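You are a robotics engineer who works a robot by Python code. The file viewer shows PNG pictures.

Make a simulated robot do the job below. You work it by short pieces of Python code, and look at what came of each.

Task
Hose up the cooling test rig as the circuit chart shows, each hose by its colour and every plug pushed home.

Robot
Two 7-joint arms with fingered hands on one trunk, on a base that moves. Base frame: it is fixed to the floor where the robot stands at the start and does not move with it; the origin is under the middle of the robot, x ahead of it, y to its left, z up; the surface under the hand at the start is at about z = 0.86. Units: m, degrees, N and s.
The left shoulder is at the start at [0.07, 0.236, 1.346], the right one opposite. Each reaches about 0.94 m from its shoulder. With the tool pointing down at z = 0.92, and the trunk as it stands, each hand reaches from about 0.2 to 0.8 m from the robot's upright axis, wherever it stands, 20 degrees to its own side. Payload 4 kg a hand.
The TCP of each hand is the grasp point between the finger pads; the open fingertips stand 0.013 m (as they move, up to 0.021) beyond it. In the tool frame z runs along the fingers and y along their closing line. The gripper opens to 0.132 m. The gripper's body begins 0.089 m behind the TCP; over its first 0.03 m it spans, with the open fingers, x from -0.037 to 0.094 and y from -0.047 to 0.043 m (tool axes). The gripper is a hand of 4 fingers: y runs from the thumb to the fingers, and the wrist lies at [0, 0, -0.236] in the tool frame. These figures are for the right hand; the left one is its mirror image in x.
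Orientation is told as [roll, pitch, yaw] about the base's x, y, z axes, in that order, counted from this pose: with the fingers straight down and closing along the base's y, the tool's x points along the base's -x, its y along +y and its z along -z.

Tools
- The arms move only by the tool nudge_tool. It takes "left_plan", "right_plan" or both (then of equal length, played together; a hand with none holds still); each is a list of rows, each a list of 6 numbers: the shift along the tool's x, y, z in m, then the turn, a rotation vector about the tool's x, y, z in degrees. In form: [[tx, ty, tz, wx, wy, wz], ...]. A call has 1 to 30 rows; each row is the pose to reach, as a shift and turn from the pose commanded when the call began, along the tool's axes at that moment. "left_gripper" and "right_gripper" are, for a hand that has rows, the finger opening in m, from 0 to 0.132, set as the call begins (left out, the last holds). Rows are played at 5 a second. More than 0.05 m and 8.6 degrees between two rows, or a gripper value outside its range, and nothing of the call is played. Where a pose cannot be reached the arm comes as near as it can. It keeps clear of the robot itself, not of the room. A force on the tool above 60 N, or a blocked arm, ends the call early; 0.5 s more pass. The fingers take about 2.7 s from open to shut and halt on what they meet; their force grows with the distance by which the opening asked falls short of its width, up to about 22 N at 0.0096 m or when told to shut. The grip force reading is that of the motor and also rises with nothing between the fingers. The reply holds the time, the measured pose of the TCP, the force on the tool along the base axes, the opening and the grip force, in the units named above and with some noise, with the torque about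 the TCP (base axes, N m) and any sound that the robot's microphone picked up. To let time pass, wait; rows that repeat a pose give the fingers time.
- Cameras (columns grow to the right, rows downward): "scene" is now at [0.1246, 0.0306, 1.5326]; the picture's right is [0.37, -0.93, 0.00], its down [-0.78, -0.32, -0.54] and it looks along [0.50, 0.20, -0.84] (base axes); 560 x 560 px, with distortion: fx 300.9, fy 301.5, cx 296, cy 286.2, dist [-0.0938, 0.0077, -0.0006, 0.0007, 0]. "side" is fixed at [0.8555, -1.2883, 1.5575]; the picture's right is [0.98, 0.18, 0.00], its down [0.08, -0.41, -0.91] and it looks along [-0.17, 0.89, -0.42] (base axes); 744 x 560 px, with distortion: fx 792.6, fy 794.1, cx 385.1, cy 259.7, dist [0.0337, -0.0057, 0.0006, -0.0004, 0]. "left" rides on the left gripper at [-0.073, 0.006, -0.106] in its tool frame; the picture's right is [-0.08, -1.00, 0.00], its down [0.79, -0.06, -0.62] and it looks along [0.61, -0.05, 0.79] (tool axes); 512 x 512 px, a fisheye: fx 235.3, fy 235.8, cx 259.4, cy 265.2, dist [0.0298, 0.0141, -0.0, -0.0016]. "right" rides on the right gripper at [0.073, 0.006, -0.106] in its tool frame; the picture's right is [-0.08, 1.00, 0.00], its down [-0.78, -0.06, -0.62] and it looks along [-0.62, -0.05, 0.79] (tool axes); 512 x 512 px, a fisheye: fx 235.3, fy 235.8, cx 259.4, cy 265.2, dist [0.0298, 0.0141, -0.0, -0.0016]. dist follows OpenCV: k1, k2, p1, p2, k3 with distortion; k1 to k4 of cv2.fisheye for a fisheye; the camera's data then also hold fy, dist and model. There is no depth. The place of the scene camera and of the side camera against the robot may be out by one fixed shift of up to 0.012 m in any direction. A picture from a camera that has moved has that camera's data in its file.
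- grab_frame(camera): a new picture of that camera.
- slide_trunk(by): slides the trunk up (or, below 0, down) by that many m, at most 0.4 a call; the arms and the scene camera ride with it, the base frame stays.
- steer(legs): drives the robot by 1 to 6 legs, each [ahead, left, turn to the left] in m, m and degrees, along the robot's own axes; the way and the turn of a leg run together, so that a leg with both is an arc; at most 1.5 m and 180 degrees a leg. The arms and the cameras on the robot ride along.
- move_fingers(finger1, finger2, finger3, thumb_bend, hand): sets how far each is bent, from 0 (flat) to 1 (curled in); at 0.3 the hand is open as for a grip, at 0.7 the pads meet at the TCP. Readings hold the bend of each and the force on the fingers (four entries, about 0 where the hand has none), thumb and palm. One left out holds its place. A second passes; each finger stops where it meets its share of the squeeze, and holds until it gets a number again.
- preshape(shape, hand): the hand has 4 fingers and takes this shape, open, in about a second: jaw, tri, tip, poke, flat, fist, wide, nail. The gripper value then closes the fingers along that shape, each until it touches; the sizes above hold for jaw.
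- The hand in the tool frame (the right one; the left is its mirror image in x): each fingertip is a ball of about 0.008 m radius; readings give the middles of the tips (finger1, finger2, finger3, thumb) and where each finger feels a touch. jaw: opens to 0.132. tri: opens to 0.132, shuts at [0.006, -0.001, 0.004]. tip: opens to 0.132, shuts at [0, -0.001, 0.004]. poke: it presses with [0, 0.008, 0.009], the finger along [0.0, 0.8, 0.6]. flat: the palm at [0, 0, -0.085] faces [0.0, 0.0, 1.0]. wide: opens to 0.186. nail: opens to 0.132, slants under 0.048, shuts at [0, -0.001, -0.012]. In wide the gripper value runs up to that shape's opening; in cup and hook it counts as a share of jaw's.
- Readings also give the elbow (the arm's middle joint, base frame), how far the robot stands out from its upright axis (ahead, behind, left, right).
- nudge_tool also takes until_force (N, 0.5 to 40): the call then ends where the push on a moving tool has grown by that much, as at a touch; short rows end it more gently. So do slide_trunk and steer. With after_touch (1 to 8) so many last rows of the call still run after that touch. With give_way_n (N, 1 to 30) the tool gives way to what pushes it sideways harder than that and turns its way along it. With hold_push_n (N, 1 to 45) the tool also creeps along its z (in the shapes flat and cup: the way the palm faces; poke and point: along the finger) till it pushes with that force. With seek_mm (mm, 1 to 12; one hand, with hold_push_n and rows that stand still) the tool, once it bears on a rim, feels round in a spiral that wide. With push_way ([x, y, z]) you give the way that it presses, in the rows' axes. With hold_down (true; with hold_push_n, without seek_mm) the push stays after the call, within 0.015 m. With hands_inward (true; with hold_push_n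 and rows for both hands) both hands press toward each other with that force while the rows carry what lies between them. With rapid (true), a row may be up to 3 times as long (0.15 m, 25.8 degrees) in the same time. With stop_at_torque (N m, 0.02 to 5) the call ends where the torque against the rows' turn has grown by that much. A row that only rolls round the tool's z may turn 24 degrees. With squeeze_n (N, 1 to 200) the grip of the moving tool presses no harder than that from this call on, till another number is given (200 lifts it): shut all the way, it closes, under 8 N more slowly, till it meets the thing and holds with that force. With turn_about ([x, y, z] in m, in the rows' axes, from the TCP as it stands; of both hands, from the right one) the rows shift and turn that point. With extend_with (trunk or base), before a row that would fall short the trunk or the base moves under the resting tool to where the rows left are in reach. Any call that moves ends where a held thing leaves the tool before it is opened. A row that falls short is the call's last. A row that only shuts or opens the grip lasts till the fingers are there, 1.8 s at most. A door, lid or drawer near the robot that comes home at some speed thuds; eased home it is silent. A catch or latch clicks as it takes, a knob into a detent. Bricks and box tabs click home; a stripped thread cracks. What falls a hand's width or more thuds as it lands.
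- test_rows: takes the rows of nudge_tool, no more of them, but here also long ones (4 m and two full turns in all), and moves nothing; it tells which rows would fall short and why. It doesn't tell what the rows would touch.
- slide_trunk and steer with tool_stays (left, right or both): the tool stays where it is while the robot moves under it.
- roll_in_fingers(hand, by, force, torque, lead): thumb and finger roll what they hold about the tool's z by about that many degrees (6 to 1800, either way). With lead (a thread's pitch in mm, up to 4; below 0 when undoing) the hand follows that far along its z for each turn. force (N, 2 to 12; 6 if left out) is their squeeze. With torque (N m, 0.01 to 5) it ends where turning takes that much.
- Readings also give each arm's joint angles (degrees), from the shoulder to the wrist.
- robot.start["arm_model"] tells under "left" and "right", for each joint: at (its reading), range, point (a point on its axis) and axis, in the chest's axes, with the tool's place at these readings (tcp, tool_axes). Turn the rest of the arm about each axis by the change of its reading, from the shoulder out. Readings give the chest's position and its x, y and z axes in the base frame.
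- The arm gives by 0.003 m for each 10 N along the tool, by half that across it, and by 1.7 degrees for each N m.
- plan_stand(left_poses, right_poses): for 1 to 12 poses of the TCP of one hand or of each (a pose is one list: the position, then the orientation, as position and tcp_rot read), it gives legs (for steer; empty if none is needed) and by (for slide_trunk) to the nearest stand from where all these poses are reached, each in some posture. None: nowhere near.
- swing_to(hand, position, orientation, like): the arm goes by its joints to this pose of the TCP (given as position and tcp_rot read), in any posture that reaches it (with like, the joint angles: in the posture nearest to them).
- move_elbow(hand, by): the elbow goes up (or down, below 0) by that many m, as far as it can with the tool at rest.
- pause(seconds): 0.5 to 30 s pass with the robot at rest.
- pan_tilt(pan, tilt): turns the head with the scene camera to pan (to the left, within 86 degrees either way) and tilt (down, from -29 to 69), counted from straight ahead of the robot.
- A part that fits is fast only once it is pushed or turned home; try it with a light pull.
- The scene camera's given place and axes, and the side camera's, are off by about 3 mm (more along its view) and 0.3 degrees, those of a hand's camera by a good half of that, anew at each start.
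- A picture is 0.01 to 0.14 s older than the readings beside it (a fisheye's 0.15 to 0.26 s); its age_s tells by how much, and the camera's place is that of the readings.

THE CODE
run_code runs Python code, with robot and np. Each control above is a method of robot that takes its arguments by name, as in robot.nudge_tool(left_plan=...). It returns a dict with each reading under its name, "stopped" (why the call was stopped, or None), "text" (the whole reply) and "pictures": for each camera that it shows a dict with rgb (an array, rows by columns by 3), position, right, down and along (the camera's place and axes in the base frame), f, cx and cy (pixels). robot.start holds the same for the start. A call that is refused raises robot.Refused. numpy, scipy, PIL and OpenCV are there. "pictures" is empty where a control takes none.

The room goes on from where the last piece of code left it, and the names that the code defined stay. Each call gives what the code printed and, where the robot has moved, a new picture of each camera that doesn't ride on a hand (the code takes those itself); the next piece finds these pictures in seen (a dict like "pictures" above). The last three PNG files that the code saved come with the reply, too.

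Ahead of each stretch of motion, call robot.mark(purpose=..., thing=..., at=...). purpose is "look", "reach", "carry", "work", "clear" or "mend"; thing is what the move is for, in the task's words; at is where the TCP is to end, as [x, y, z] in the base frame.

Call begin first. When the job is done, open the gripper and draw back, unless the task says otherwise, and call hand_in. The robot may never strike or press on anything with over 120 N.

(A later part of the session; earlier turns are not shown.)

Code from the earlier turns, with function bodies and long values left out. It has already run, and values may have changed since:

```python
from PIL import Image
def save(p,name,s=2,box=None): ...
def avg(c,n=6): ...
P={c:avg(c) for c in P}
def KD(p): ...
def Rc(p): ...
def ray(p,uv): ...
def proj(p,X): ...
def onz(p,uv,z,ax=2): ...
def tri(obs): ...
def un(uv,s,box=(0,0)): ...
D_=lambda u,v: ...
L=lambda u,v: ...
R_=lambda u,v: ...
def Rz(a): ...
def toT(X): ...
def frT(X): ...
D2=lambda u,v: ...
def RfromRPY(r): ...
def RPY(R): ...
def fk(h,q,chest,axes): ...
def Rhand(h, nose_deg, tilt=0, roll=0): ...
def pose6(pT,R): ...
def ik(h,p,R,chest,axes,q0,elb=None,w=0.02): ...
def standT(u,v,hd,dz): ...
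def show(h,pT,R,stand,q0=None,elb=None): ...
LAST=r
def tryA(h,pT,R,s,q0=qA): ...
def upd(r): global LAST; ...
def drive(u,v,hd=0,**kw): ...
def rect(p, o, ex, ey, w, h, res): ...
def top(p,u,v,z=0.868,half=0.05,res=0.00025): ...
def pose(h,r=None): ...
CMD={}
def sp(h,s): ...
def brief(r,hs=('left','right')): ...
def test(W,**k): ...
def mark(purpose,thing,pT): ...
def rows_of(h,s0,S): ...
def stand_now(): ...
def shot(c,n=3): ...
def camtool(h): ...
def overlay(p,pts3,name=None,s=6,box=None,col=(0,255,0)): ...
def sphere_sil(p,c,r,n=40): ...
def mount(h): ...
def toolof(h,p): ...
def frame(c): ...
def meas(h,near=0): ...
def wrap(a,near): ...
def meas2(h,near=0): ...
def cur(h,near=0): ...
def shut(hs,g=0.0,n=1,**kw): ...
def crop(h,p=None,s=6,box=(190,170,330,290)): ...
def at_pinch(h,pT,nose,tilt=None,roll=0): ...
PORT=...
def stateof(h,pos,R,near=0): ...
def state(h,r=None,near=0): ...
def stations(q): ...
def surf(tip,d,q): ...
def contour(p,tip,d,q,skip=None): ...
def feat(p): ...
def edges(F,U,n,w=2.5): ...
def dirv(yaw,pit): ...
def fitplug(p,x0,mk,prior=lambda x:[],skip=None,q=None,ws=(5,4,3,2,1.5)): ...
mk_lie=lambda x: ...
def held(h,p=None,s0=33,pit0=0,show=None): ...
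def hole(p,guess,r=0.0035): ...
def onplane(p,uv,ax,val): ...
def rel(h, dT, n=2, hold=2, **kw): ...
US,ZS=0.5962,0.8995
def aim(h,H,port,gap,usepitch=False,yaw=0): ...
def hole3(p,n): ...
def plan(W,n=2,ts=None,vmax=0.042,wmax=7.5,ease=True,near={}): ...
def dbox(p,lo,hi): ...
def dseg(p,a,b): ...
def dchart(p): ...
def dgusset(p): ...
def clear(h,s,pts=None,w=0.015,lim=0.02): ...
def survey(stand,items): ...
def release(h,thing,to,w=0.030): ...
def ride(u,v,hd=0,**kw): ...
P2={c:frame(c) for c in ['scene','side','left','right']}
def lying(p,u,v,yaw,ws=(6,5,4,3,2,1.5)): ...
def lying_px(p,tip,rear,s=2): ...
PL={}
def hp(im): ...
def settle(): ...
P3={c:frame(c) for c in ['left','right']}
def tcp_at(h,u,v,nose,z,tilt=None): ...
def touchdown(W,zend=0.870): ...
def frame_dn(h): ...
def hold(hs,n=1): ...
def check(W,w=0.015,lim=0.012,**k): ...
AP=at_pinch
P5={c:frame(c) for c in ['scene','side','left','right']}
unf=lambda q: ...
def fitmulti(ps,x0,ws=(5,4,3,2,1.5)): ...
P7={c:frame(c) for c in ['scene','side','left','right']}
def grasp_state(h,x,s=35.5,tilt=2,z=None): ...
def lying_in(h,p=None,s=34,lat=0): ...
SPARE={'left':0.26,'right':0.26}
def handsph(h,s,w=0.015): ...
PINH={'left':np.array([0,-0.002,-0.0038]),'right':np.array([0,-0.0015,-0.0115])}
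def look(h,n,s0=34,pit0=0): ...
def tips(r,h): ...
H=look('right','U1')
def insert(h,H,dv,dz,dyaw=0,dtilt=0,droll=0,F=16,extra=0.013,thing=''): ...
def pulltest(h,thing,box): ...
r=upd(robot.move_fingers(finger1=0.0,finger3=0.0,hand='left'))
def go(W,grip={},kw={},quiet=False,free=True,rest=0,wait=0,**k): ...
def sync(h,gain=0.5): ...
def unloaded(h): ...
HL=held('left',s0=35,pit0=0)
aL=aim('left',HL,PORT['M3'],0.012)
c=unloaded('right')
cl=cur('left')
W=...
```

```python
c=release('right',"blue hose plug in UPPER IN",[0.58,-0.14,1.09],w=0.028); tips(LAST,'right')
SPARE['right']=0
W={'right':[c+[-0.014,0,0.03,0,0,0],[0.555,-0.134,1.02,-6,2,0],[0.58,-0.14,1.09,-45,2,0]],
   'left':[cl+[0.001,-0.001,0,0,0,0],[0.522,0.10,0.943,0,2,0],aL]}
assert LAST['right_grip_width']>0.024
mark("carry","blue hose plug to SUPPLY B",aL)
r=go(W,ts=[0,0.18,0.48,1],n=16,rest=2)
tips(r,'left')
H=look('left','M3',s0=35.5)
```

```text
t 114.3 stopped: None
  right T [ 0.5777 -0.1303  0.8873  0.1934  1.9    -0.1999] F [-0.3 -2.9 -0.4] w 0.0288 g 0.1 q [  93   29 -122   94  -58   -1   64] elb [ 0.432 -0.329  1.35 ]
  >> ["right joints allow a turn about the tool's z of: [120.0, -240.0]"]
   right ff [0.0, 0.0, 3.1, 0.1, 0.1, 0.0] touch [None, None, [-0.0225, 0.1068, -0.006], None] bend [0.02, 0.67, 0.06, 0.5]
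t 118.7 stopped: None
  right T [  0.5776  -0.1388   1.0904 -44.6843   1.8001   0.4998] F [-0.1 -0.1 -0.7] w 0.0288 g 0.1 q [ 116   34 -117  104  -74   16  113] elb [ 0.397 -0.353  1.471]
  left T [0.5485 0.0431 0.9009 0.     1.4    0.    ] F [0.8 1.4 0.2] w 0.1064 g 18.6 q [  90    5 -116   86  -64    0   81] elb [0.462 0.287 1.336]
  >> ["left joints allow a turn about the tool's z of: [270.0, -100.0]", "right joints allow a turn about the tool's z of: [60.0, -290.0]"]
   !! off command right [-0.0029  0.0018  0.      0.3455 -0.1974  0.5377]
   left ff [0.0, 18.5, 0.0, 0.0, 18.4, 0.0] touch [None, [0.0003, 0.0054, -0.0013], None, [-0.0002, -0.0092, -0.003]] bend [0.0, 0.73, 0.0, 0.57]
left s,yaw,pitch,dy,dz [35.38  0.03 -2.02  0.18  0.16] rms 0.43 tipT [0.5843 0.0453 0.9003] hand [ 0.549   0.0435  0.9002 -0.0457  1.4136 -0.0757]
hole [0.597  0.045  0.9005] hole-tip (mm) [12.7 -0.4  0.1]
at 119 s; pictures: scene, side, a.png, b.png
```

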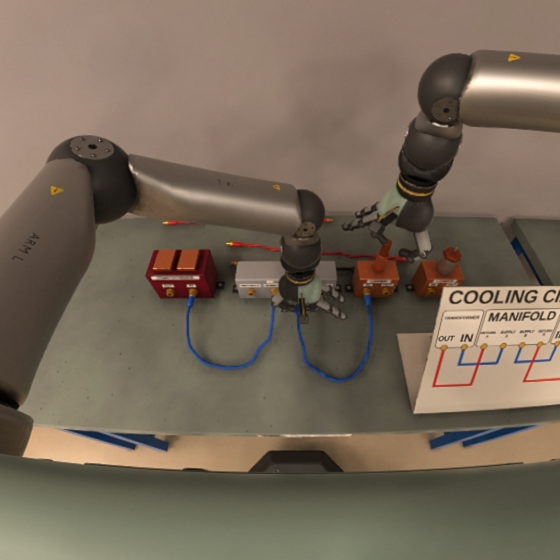

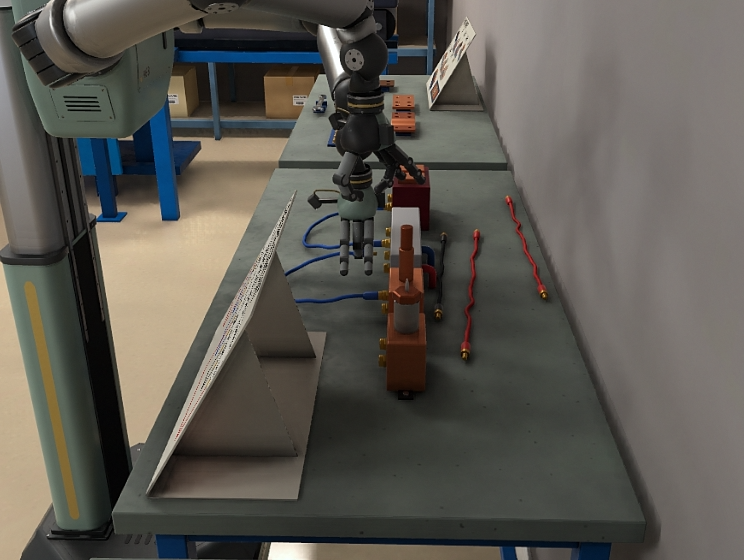

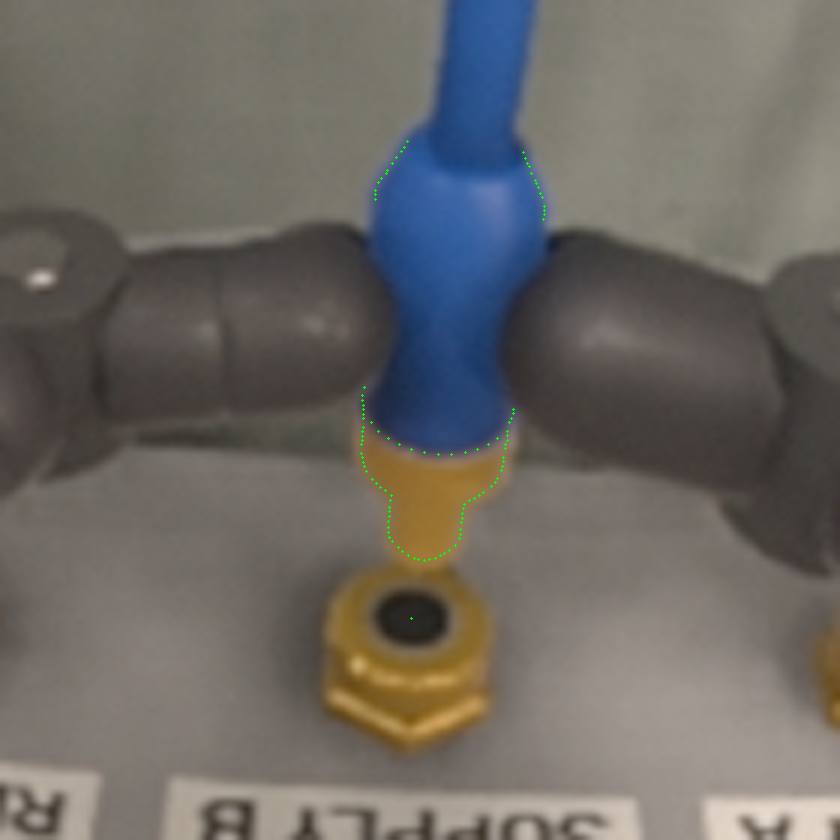

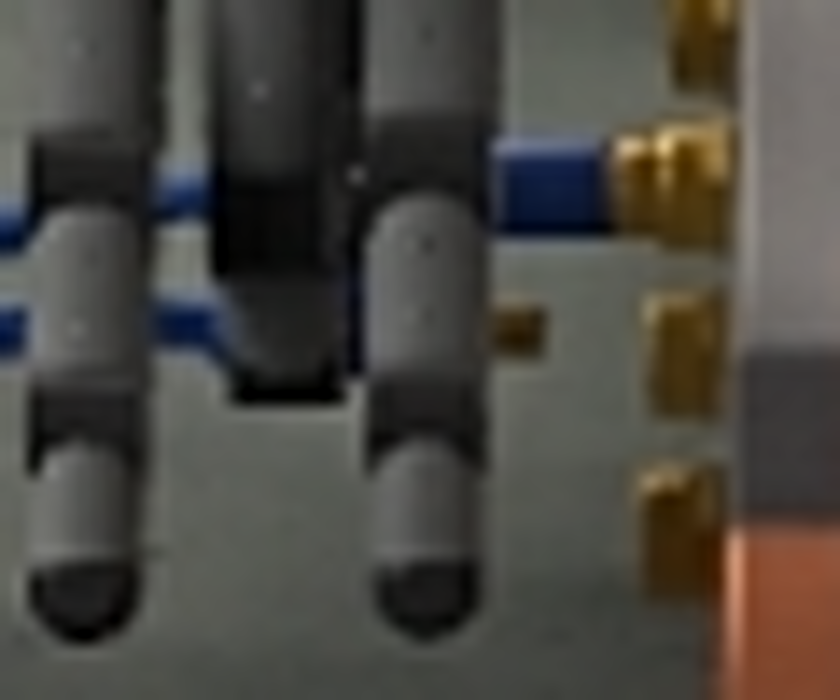

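```python
H['tip'][0]=H['hole'][0]-0.0144
r=insert('left',H,-0.0005,-0.0035,thing="blue hose plug into SUPPLY B")
```

```text
t 122.0 stopped: stopped in row 12 (left hand): the force on the tool changed by as much as was asked; the commanded pose now lies on the row's line, as far along as the tool got
  left T [ 0.5811  0.0428  0.8942 -0.4977  1.3     0.1   ] F [-3.9  1.3 -1. ] w 0.1065 g 21.6 q [  90    3 -117   77  -63    4   75] elb [0.463 0.272 1.336]
  >> ["left joints allow a turn about the tool's z of: [260.0, -110.0]", "stopped in row 12 (left hand): the force on the tool changed by as much as was asked; the commanded pose now lies on the row's line, as far along as the tool got"]
  depth est (mm) 18.7 hand [ 0.5821  0.0428  0.8958 -0.5036  1.3383  0.0903]
   left ff [0.0, 18.6, 2.8, 0.1, 21.7, 0.0] touch [None, [-0.0015, 0.005, -0.0024], [0.0308, 0.0803, -0.0372], [0.0021, -0.0099, -0.003]] bend [0.0, 0.73, 0.03, 0.57]
at 122 s; pictures: scene, side, a.png
```

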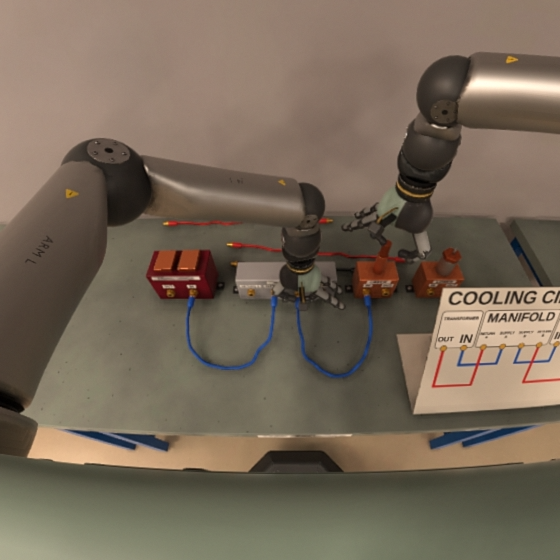

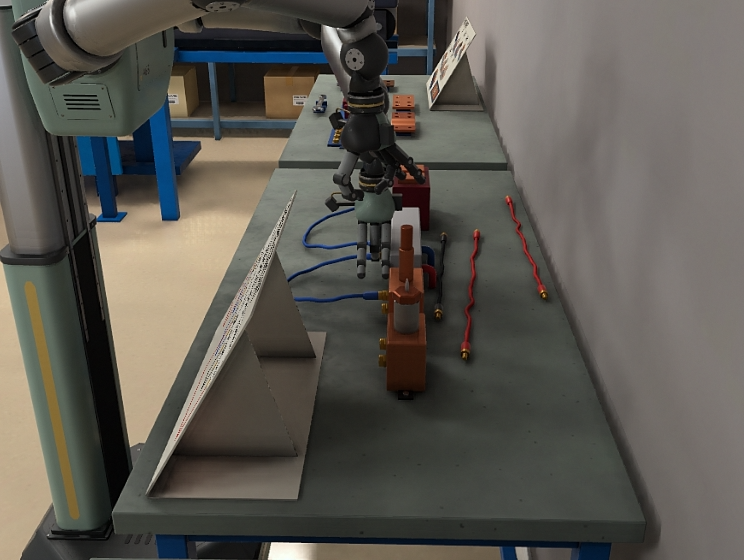

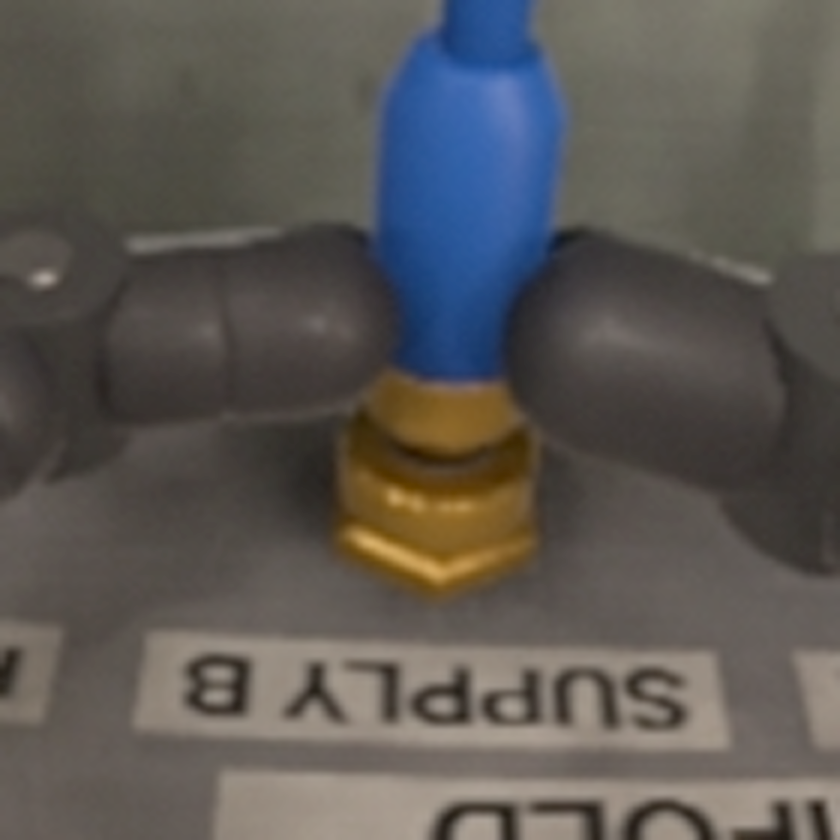

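```python
mark("mend","blue hose plug in SUPPLY B",[0.573,0.0435,0.888])
c=meas2('left'); c0=c.copy(); c0[0]+=0.002; CMD['left']=c0
r=go({'left':[np.r_[c[0]-0.0085,0.0432,0.8882,0,1.5,0]]},grip={'left':0.021},wait=3,n=3,rest=2)
tips(r,'left'); print(r['left_fingertips'])
Image.fromarray(crop('left',box=(190,200,330,340))).save('a.png')
sd=frame('side'); uv=proj(sd,frT(PORT['M3'])).round().astype(int); save(sd,'b.png',14,(uv[0]-45,uv[1]-25,uv[0]+15,uv[1]+25))
```

```text
t 124.7 stopped: None
  left T [0.5739 0.0413 0.8885 0.1026 1.5    0.1   ] F [-0.5 -0.1  0.1] w 0.0214 g 0.1 q [  89    3 -117   79  -62    2   77] elb [0.461 0.275 1.328]
  >> ["left joints allow a turn about the tool's z of: [270.0, -110.0]"]
   left ff [0.0, 0.0, 0.1, 0.1, 0.1, 0.0] touch None bend [0.0, 0.7, 0.01, 0.53]
[[-0.0238, 0.1032, -0.0121], [0.0005, 0.0181, -0.0111], [0.0225, 0.1026, -0.0111], [0.0001, -0.0205, -0.0116]]
at 125 s; pictures: scene, side, a.png, b.png
```

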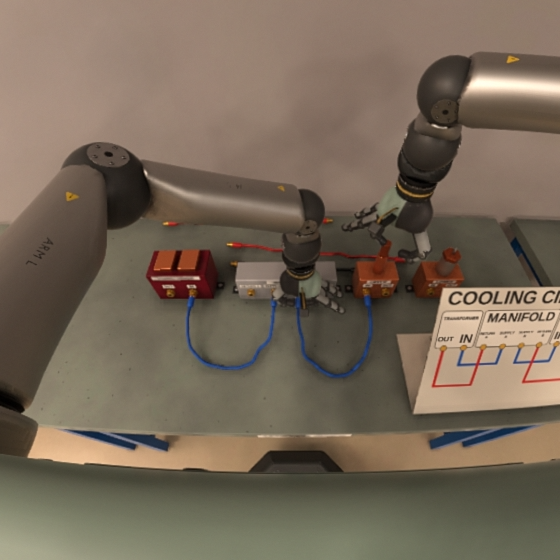

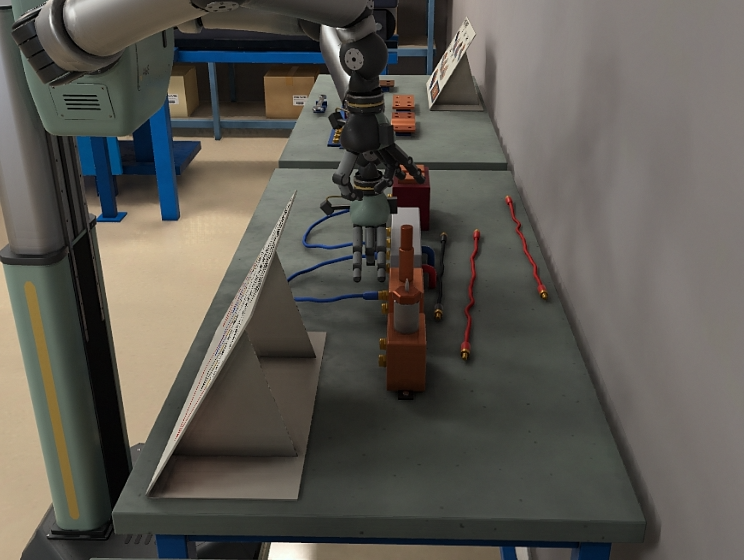

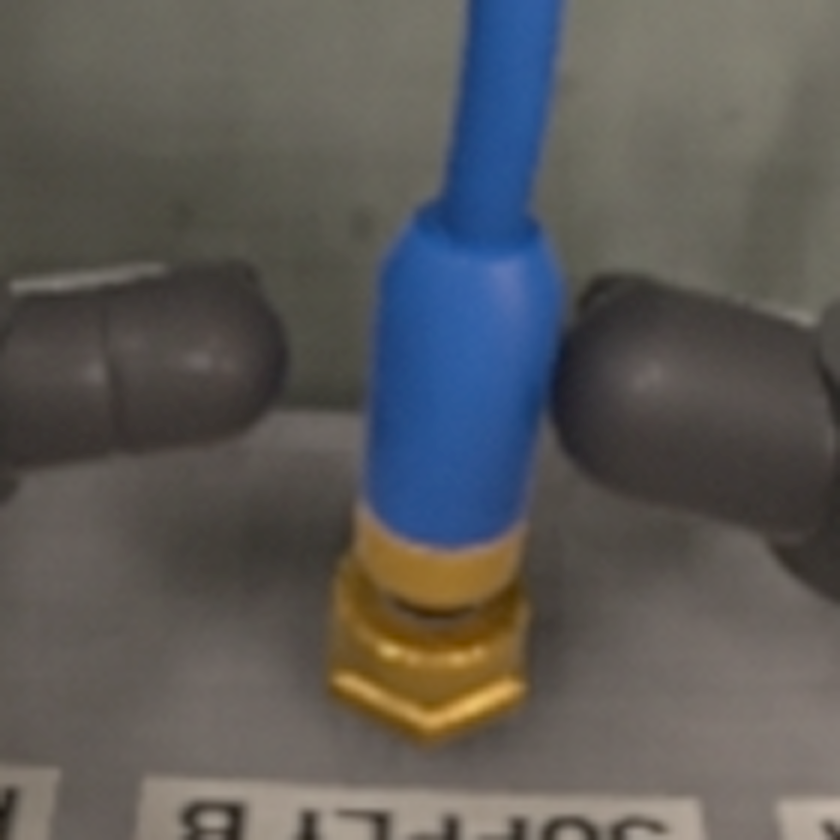

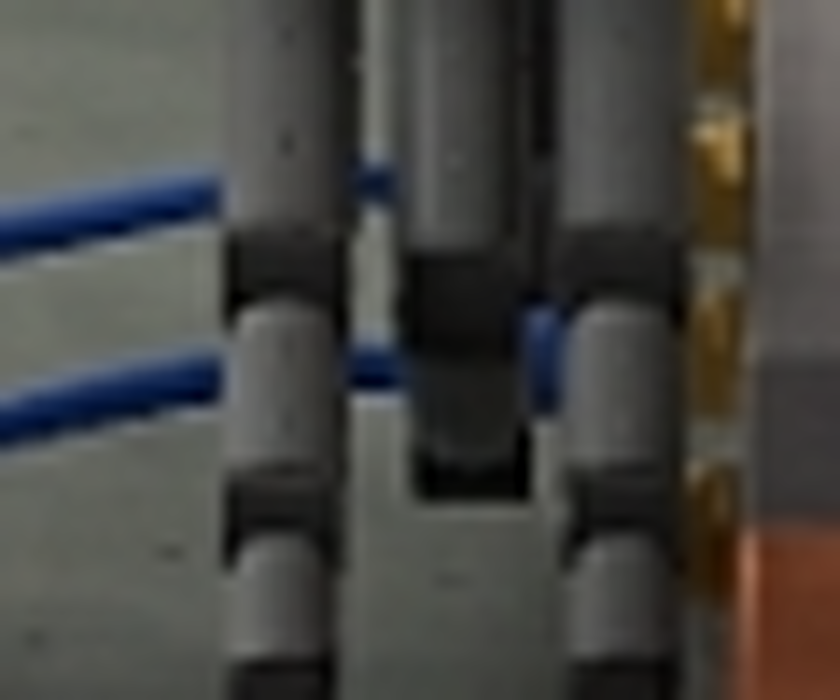

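```python
c=cur('left')
r=go({'left':[c+[0,0.0022,0,0,0,0]]},n=2,quiet=True)
r=shut(['left'],0.0,5)
print(r['left_bend'])
if r['left_finger forces'][1]>15:
    r=upd(robot.move_fingers(finger1=0.0,finger3=0.0,hand='left')); brief(r,['left']); tips(r,'left')
Image.fromarray(crop('left',box=(190,200,330,340))).save('a.png')
```

```text
t 127.7 stopped: None
  left T [0.5726 0.0433 0.8874 0.1    1.5    0.    ] F [-0.6 -0.1 -0.2] w 0.0095 g 22.0 q [  89    4 -117   79  -62    2   77] elb [0.461 0.279 1.33 ]
  >> ["left joints allow a turn about the tool's z of: [270.0, -110.0]"]
   left ff [0.0, 17.8, 1.1, 0.0, 18.8, 0.0] tips [-0.0002, 0.0112, -0.0116] [-0.0001, -0.0148, -0.015] {'left_touch': [None, [0.0002, 0.005, -0.0125], [0.0272, 0.0692, -0.0212], [0.0003, -0.008, -0.013]]}
[0.23, 0.74, 0.19, 0.9]
t 128.7 stopped: None
  left T [0.5726 0.0433 0.8874 0.1    1.5    0.    ] F [-1.2  0.4  0.4] w 0.1047 g 18.7 q [  89    4 -117   79  -62    2   77] elb [0.461 0.279 1.33 ]
   left ff [0.1, 18.5, 0.0, 0.1, 18.4, 0.1] touch [None, [0.0004, 0.006, -0.0126], None, [-0.0001, -0.0078, -0.0131]] bend [0.01, 0.74, 0.01, 0.9]
at 129 s; pictures: scene, side, a.png
```

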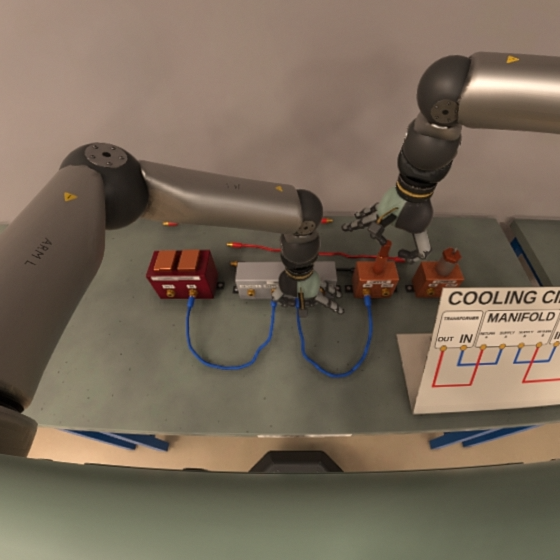

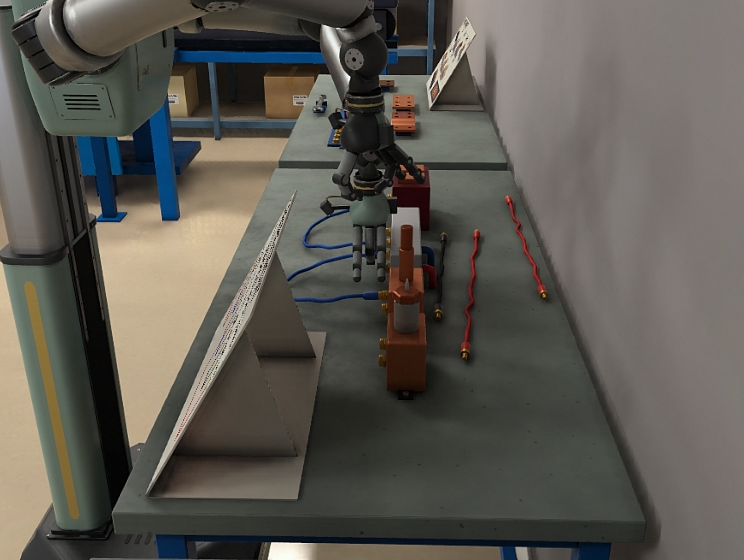

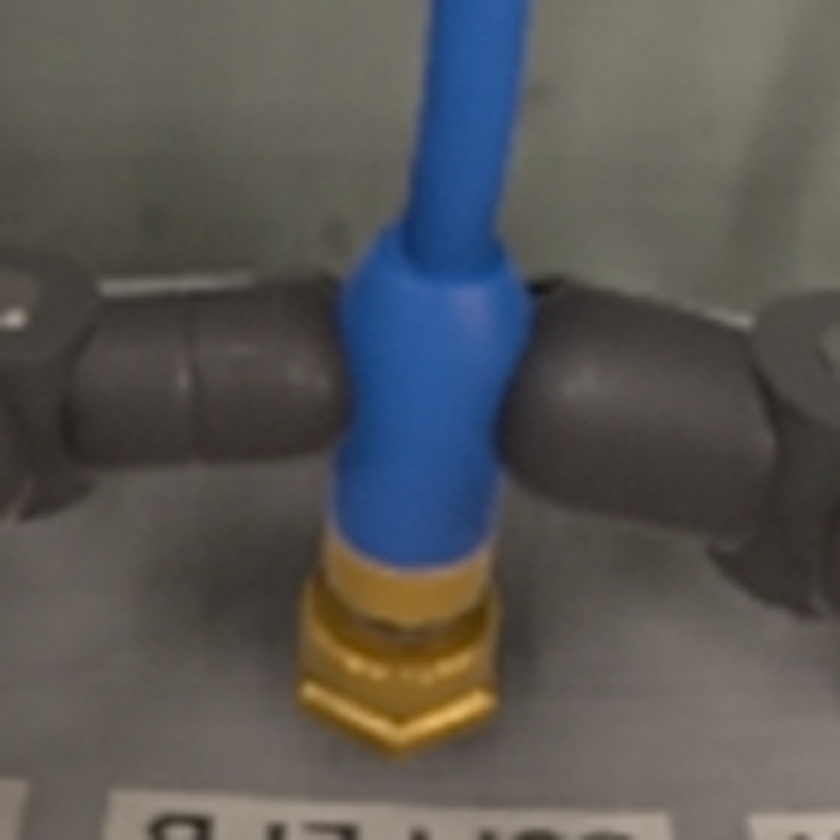

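```python
def push(h,L=0.017,F=16,dv=0,dz=0,thing='',box=(190,200,330,340)):
    c=cur(h); m0=meas2(h); mark("work",thing,c+[0.004,0,0,0,0,0])
    S=[c+[x,dv,dz,0,0,0] for x in np.linspace(0,L,int(L/0.003)+2)[1:]]
    r=upd(robot.nudge_tool(**{h+'_plan':rows_of(h,c,S)},until_force=F)); CMD.pop(h,None)
    brief(r,[h]); print('  moved (mm)',((meas2(h)-m0)[:3]*1e3).round(1)); tips(r,h)
    Image.fromarray(crop(h,box=box)).save('a.png'); return r
r=push('left',thing="blue hose plug into SUPPLY B")
if 'snap' in r['text']: r=pulltest('left','the blue plug in SUPPLY B',(190,200,330,340))
```

```text
t 130.5 stopped: stopped in row 6 (left hand): the force on the tool changed by as much as was asked; the commanded pose now lies on the row's line, as far along as the tool got heard: snap
  left T [0.5776 0.0445 0.8854 0.     1.3    0.    ] F [-5.2  0.   0.9] w 0.1052 g 18.9 q [  88    3 -117   77  -62    3   76] elb [0.46  0.275 1.329]
  >> ["left joints allow a turn about the tool's z of: [260.0, -110.0]", 'heard: snap', "stopped in row 6 (left hand): the force on the tool changed by as much as was asked; the commanded pose now lies on the row's line, as far along as the tool got"]
  moved (mm) [ 3.6 -0.5 -1.7]
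   left ff [0.0, 18.8, 0.0, 0.0, 19.4, 0.1] touch [None, [0.0002, 0.0062, -0.0111], None, [-0.0001, -0.0074, -0.0144]] bend [0.0, 0.74, 0.0, 0.91]
t 131.4 stopped: None
  left T [0.577  0.0438 0.8875 0.5031 1.8    0.1   ] F [ 3.9 -0.9 -0.6] w 0.1051 g 18.2 q [  89    4 -117   79  -63    2   77] elb [0.462 0.275 1.328]
  >> ["left joints allow a turn about the tool's z of: [270.0, -110.0]"]
  moved (mm) [0.1 0.1 2.2]
at 131 s; pictures: scene, side, a.png, b.png
```

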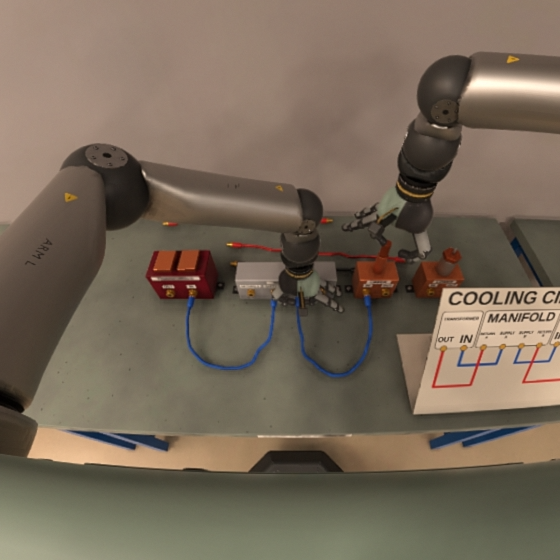

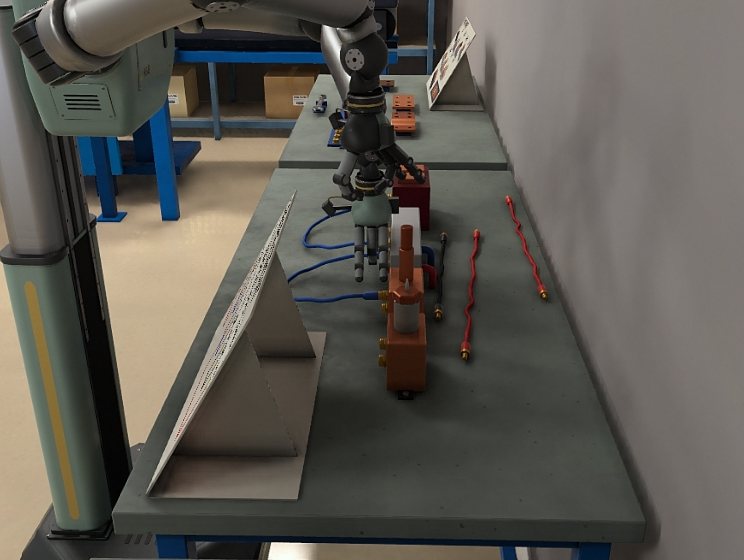

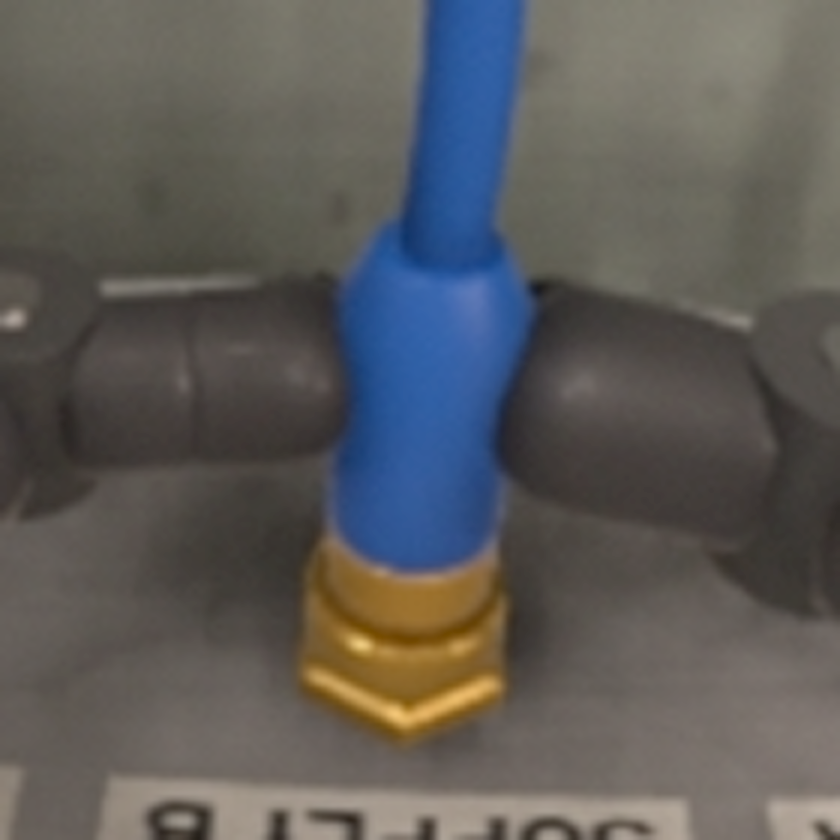

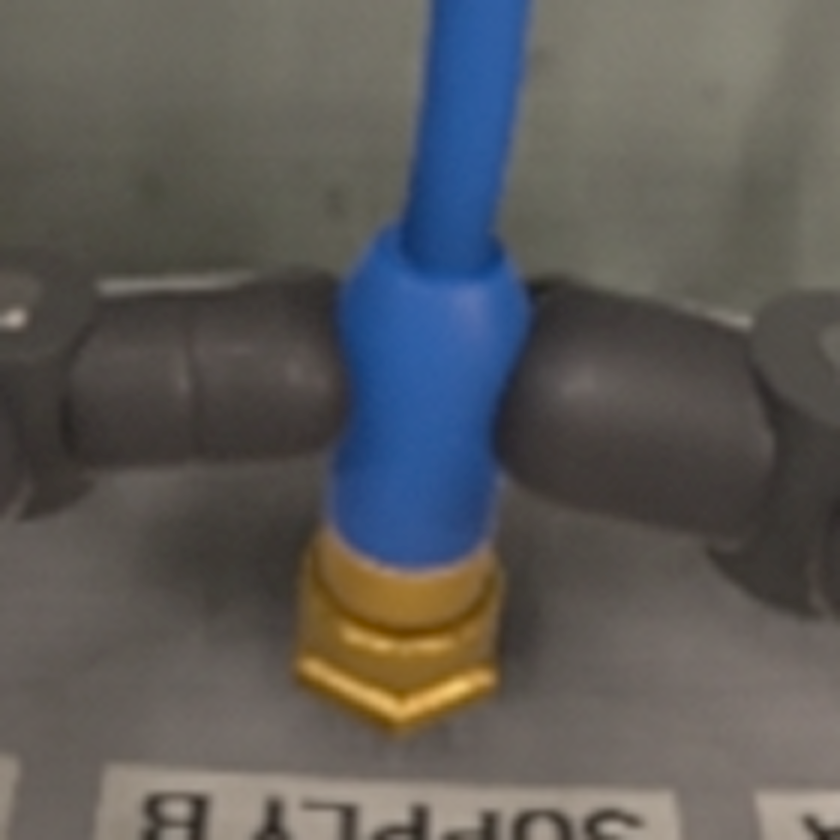

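```python
pk=frame('left'); box=(100,200,420,380)
Image.fromarray(crop('left',pk,s=5,box=box)).save('a.png')
pos,R=toolof('left',pk)
def ontool(p,h,uv,xv):
    pos,R=toolof(h,p); o=R.T@(p['position']-pos); v=R.T@ray(p,uv); return o+v*(xv-o[0])/v[0]
```

```text
at 131 s; pictures: a.png
```

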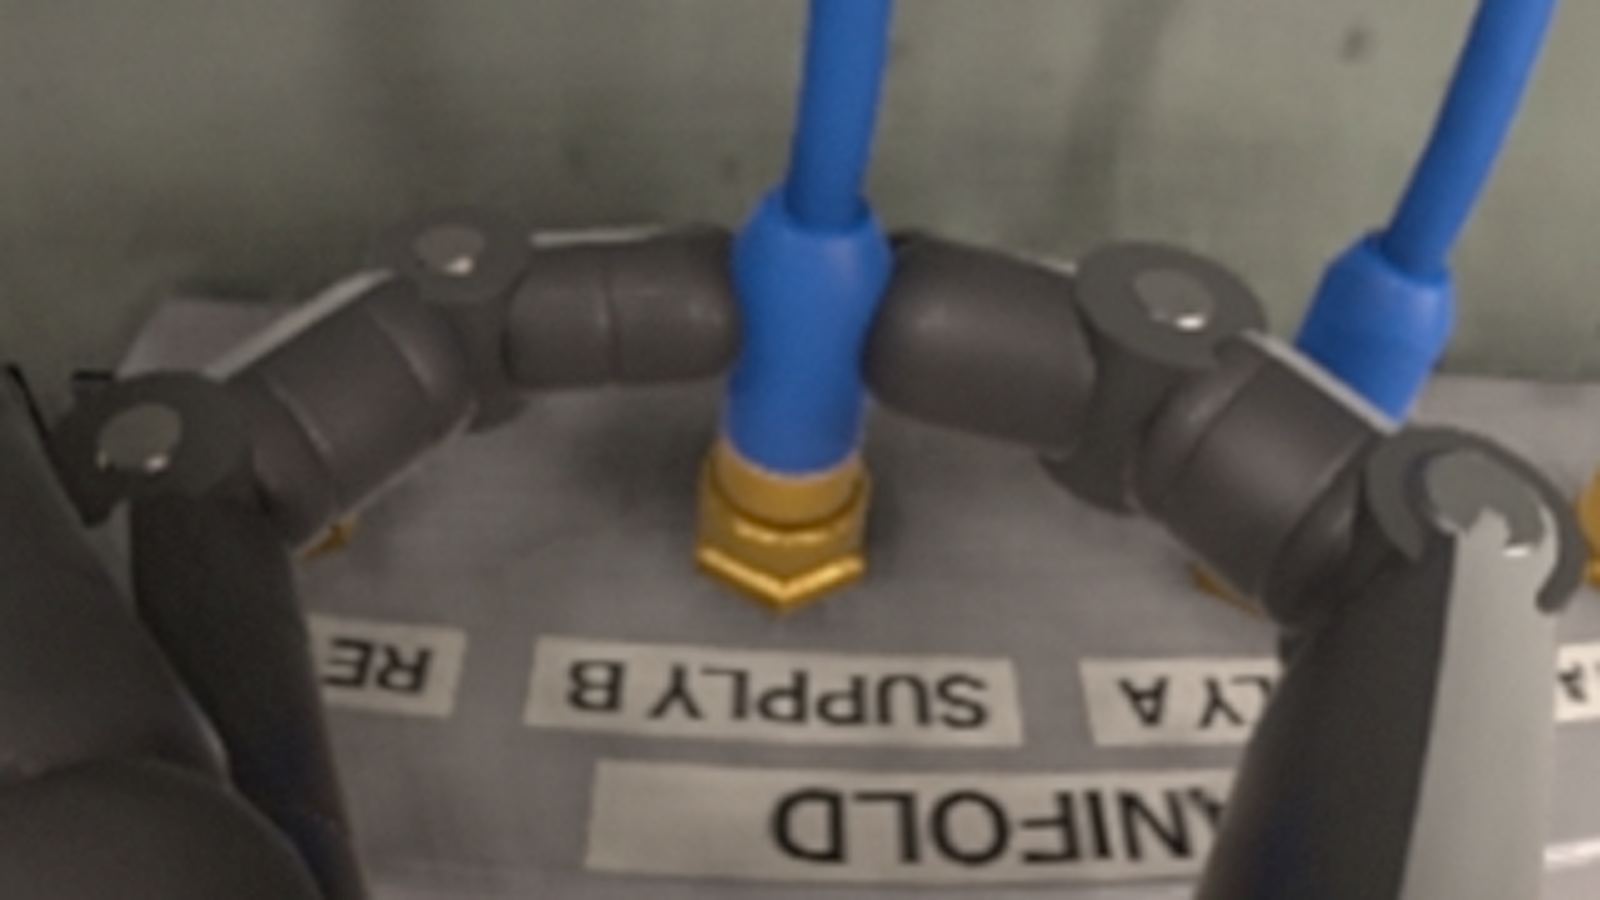

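```python
for n,uv,xv in [('f DIP',(450,250),-0.009),('f DIP edge',(530,245),-0.009),('f PIP',(140,438),-0.010),('t DIP',(1172,298),-0.0105),('t DIP edge',(1267,325),-0.0105),('t PIP',(1478,500),-0.012),('t PIP edge',(1580,570),-0.012),('plug',(808,320),0)]:
    print(n,(ontool(pk,'left',un(uv,5,box),xv)*1e3).round(1))
x=PL['redML']; print('redML (stale by +7,-4)',x, 'blackL',PL['blackL'],'blackR',PL['blackR'])
print('redMR', onplane(P3['right'],un((396,668),2),2,0.868),onplane(P3['right'],un((396,622),2),2,0.868), onplane(P['side'],un((541,800),12,(420,290)),2,0.868),onplane(P['side'],un((556,625),12,(420,290)),2,0.868))
im=top(P3['right'],0.70,-0.08,z=0.863,half=0.09,res=0.0002); Image.fromarray(np.clip(255*(im/255.)**0.6,0,255).astype(np.uint8)).save('a.png')
im=top(P2['left'],0.70,0.25,z=0.863,half=0.09,res=0.0002); Image.fromarray(np.clip(255*(im/255.)**0.6,0,255).astype(np.uint8)).save('b.png')
```

```text
f DIP [ -9.   34.2 -15.3]
f DIP edge [ -9.   26.6 -13.7]
f PIP [-10.   53.5 -44.8]
t DIP [-10.5 -35.3 -17.7]
t DIP edge [-10.5 -44.4 -21. ]
t PIP [-12.  -56.2 -45.5]
t PIP edge [-12.  -63.1 -53.5]
plug [  0.   -0.9 -11.1]
redML (stale by +7,-4) [807.0318 254.8114  83.0457] blackL [730.8404 231.934   86.8243] blackR [ 700.1478 -149.6432  -94.3369]
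redMR [ 0.7399 -0.2903  0.868 ] [ 0.7459 -0.2329  0.868 ] [ 0.7421 -0.2828  0.868 ] [ 0.7471 -0.2358  0.868 ]
at 131 s; pictures: a.png, b.png
```

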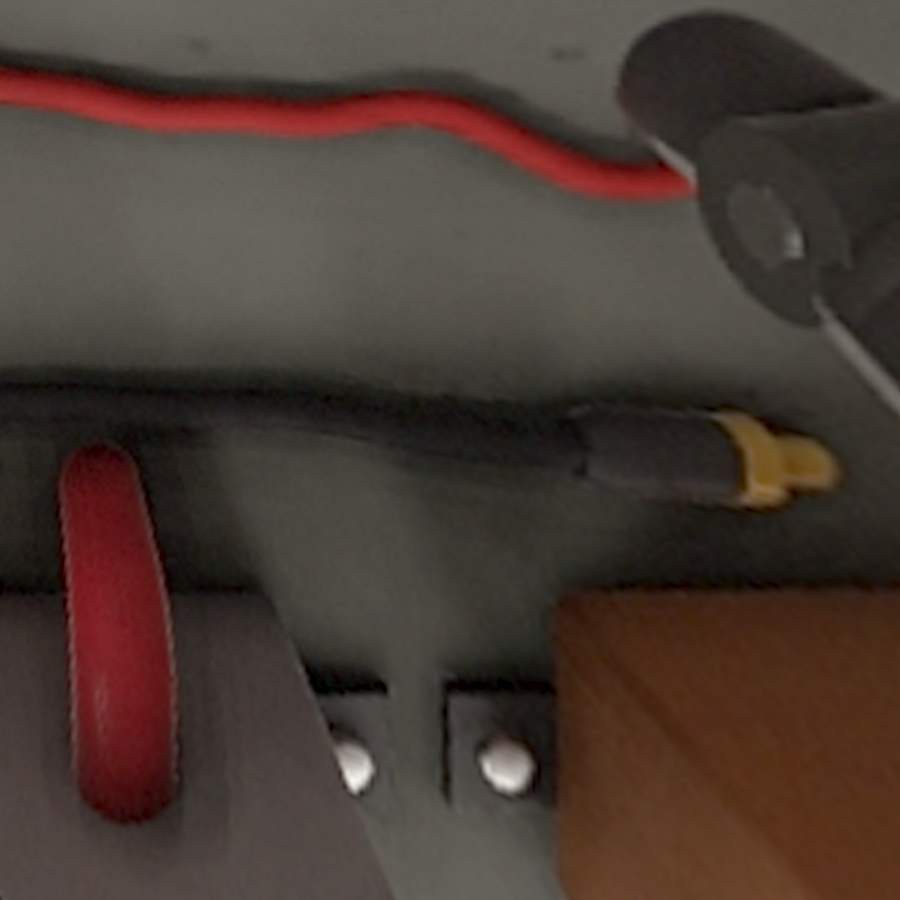

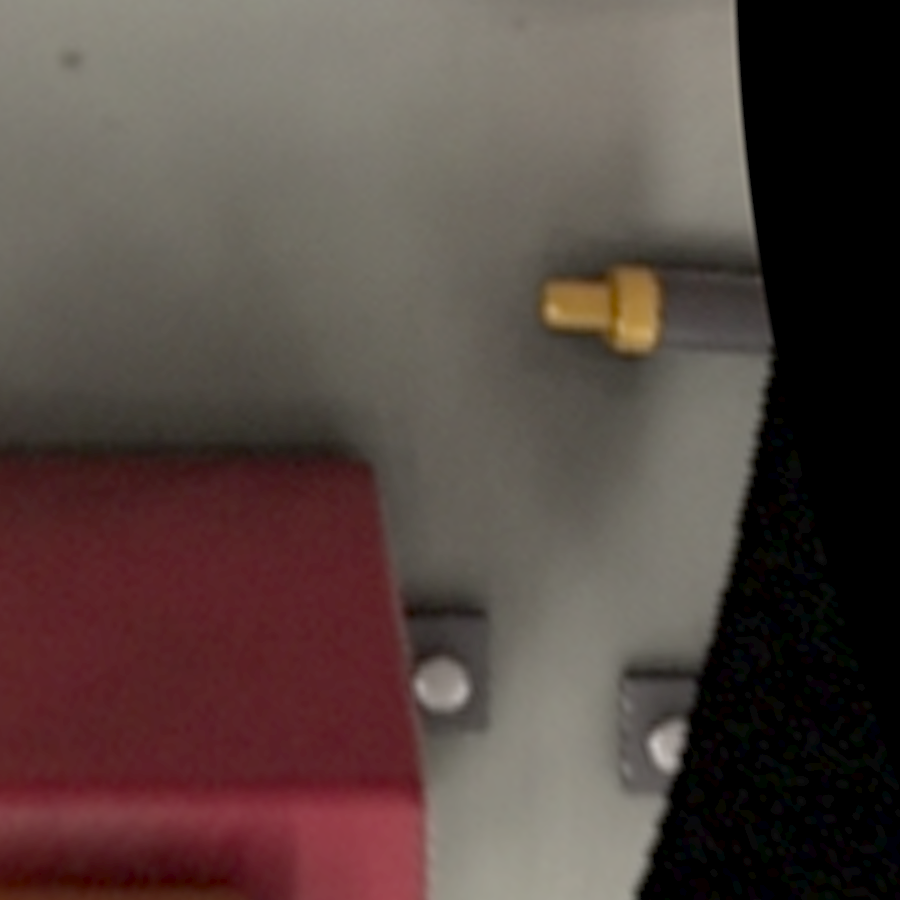

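```python
g0=onplane(P['side'],un((631,714),2),2,0.862); g1=onplane(P['side'],un((553,503),2),1,g0[1]); print('gusset',g0,g1)
g2=onplane(P['side'],un((595,912),2),2,0.862); print(g2,onplane(P['side'],un((493,660),2),1,g2[1]))
print('gusset base by hand cams',onplane(P7['right'],un((459,635),2),2,0.862),onplane(P5['right'],un(unf((918,684)),2),2,0.862),'plate corner',onplane(P7['right'],un((515,553),2),2,0.862),onplane(P5['right'],un(unf((727,708)),2),2,0.862))
print('LOWER corners',onplane(P5['right'],un(unf((787,461)),2),2,0.861),onplane(P5['right'],un(unf((913,459)),2),2,0.861),'UPPER',onplane(P5['right'],un(unf((432,477)),2),2,0.861))
for n in ['U1','U2','L1','L2']:
    try: print(n,hole3(P5['right'],n),hole3(P7['right'],n) if n!='U1' else '')
    except Exception as e: print(n,e)
print('L2 by px',onplane(P5['right'],un(unf((934,419)),2),0,US),onplane(P5['right'],un(unf((868,417)),2),0,US))
```

```text
gusset [ 0.4952 -0.2818  0.862 ] [ 0.4412 -0.2818  1.0526]
[ 0.4985 -0.5363  0.862 ] [ 0.4427 -0.5363  1.0577]
gusset base by hand cams [ 0.498 -0.285  0.862] [ 0.4907 -0.286   0.862 ] plate corner [ 0.5068 -0.1984  0.862 ] [ 0.501  -0.2015  0.862 ]
LOWER corners [ 0.6128 -0.2798  0.861 ] [ 0.6116 -0.379   0.861 ] UPPER [ 0.6118 -0.1056  0.861 ]
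U1 [ 0.597  -0.1297  0.9005] 
U2 [ 0.5977 -0.1851  0.9015] [ 0.5973 -0.1835  0.9006]
L1 [ 0.5976 -0.3009  0.9013] [ 0.601  -0.2934  0.9046]
L2 [ 0.5979 -0.3511  0.9017] [ 0.6013 -0.3428  0.905 ]
L2 by px [ 0.5962 -0.348   0.9035] [ 0.5962 -0.298   0.9032]
at 131 s; pictures: none, as the robot has not moved
```

```python
import inspect
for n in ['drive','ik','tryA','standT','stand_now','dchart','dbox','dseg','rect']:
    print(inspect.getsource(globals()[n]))
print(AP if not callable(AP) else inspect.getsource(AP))
save(frame('scene'),'a.png',2); save(frame('side'),'b.png',2); save(frame('left'),'c.png',2)
```

```text
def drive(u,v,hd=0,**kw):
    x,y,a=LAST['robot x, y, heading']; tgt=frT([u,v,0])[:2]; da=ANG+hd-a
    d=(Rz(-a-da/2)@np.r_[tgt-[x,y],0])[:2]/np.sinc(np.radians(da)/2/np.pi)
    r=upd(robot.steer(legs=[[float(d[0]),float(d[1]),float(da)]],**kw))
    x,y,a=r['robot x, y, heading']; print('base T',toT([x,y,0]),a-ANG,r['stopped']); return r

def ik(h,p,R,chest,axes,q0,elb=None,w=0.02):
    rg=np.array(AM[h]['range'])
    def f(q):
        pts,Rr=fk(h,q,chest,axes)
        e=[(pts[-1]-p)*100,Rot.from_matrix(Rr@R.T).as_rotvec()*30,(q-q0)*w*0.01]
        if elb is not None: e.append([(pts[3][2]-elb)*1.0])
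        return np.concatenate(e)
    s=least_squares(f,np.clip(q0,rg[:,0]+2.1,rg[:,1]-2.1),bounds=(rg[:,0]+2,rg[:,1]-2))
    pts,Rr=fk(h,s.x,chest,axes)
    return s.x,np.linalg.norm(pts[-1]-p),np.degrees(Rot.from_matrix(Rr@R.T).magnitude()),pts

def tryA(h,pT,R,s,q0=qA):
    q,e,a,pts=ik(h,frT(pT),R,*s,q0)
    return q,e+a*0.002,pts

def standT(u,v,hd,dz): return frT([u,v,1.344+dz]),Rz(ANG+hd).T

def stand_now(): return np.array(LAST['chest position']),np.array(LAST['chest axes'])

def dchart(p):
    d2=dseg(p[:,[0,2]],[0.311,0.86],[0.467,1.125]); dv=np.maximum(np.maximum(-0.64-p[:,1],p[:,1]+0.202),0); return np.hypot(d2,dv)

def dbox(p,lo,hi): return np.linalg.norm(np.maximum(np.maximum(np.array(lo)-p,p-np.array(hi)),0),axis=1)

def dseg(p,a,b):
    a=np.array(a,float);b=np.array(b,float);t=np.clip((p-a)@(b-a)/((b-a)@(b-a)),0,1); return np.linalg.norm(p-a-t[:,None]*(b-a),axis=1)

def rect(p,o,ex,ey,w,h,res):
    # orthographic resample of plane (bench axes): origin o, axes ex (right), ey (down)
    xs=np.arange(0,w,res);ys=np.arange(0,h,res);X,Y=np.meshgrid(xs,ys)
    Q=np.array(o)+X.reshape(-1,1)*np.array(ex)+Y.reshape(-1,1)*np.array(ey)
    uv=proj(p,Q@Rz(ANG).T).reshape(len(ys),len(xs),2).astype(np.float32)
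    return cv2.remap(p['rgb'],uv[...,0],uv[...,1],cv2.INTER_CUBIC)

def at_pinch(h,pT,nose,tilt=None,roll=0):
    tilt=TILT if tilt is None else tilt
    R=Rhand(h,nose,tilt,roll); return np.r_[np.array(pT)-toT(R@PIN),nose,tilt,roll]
at 131 s; pictures: a.png, b.png, c.png
```

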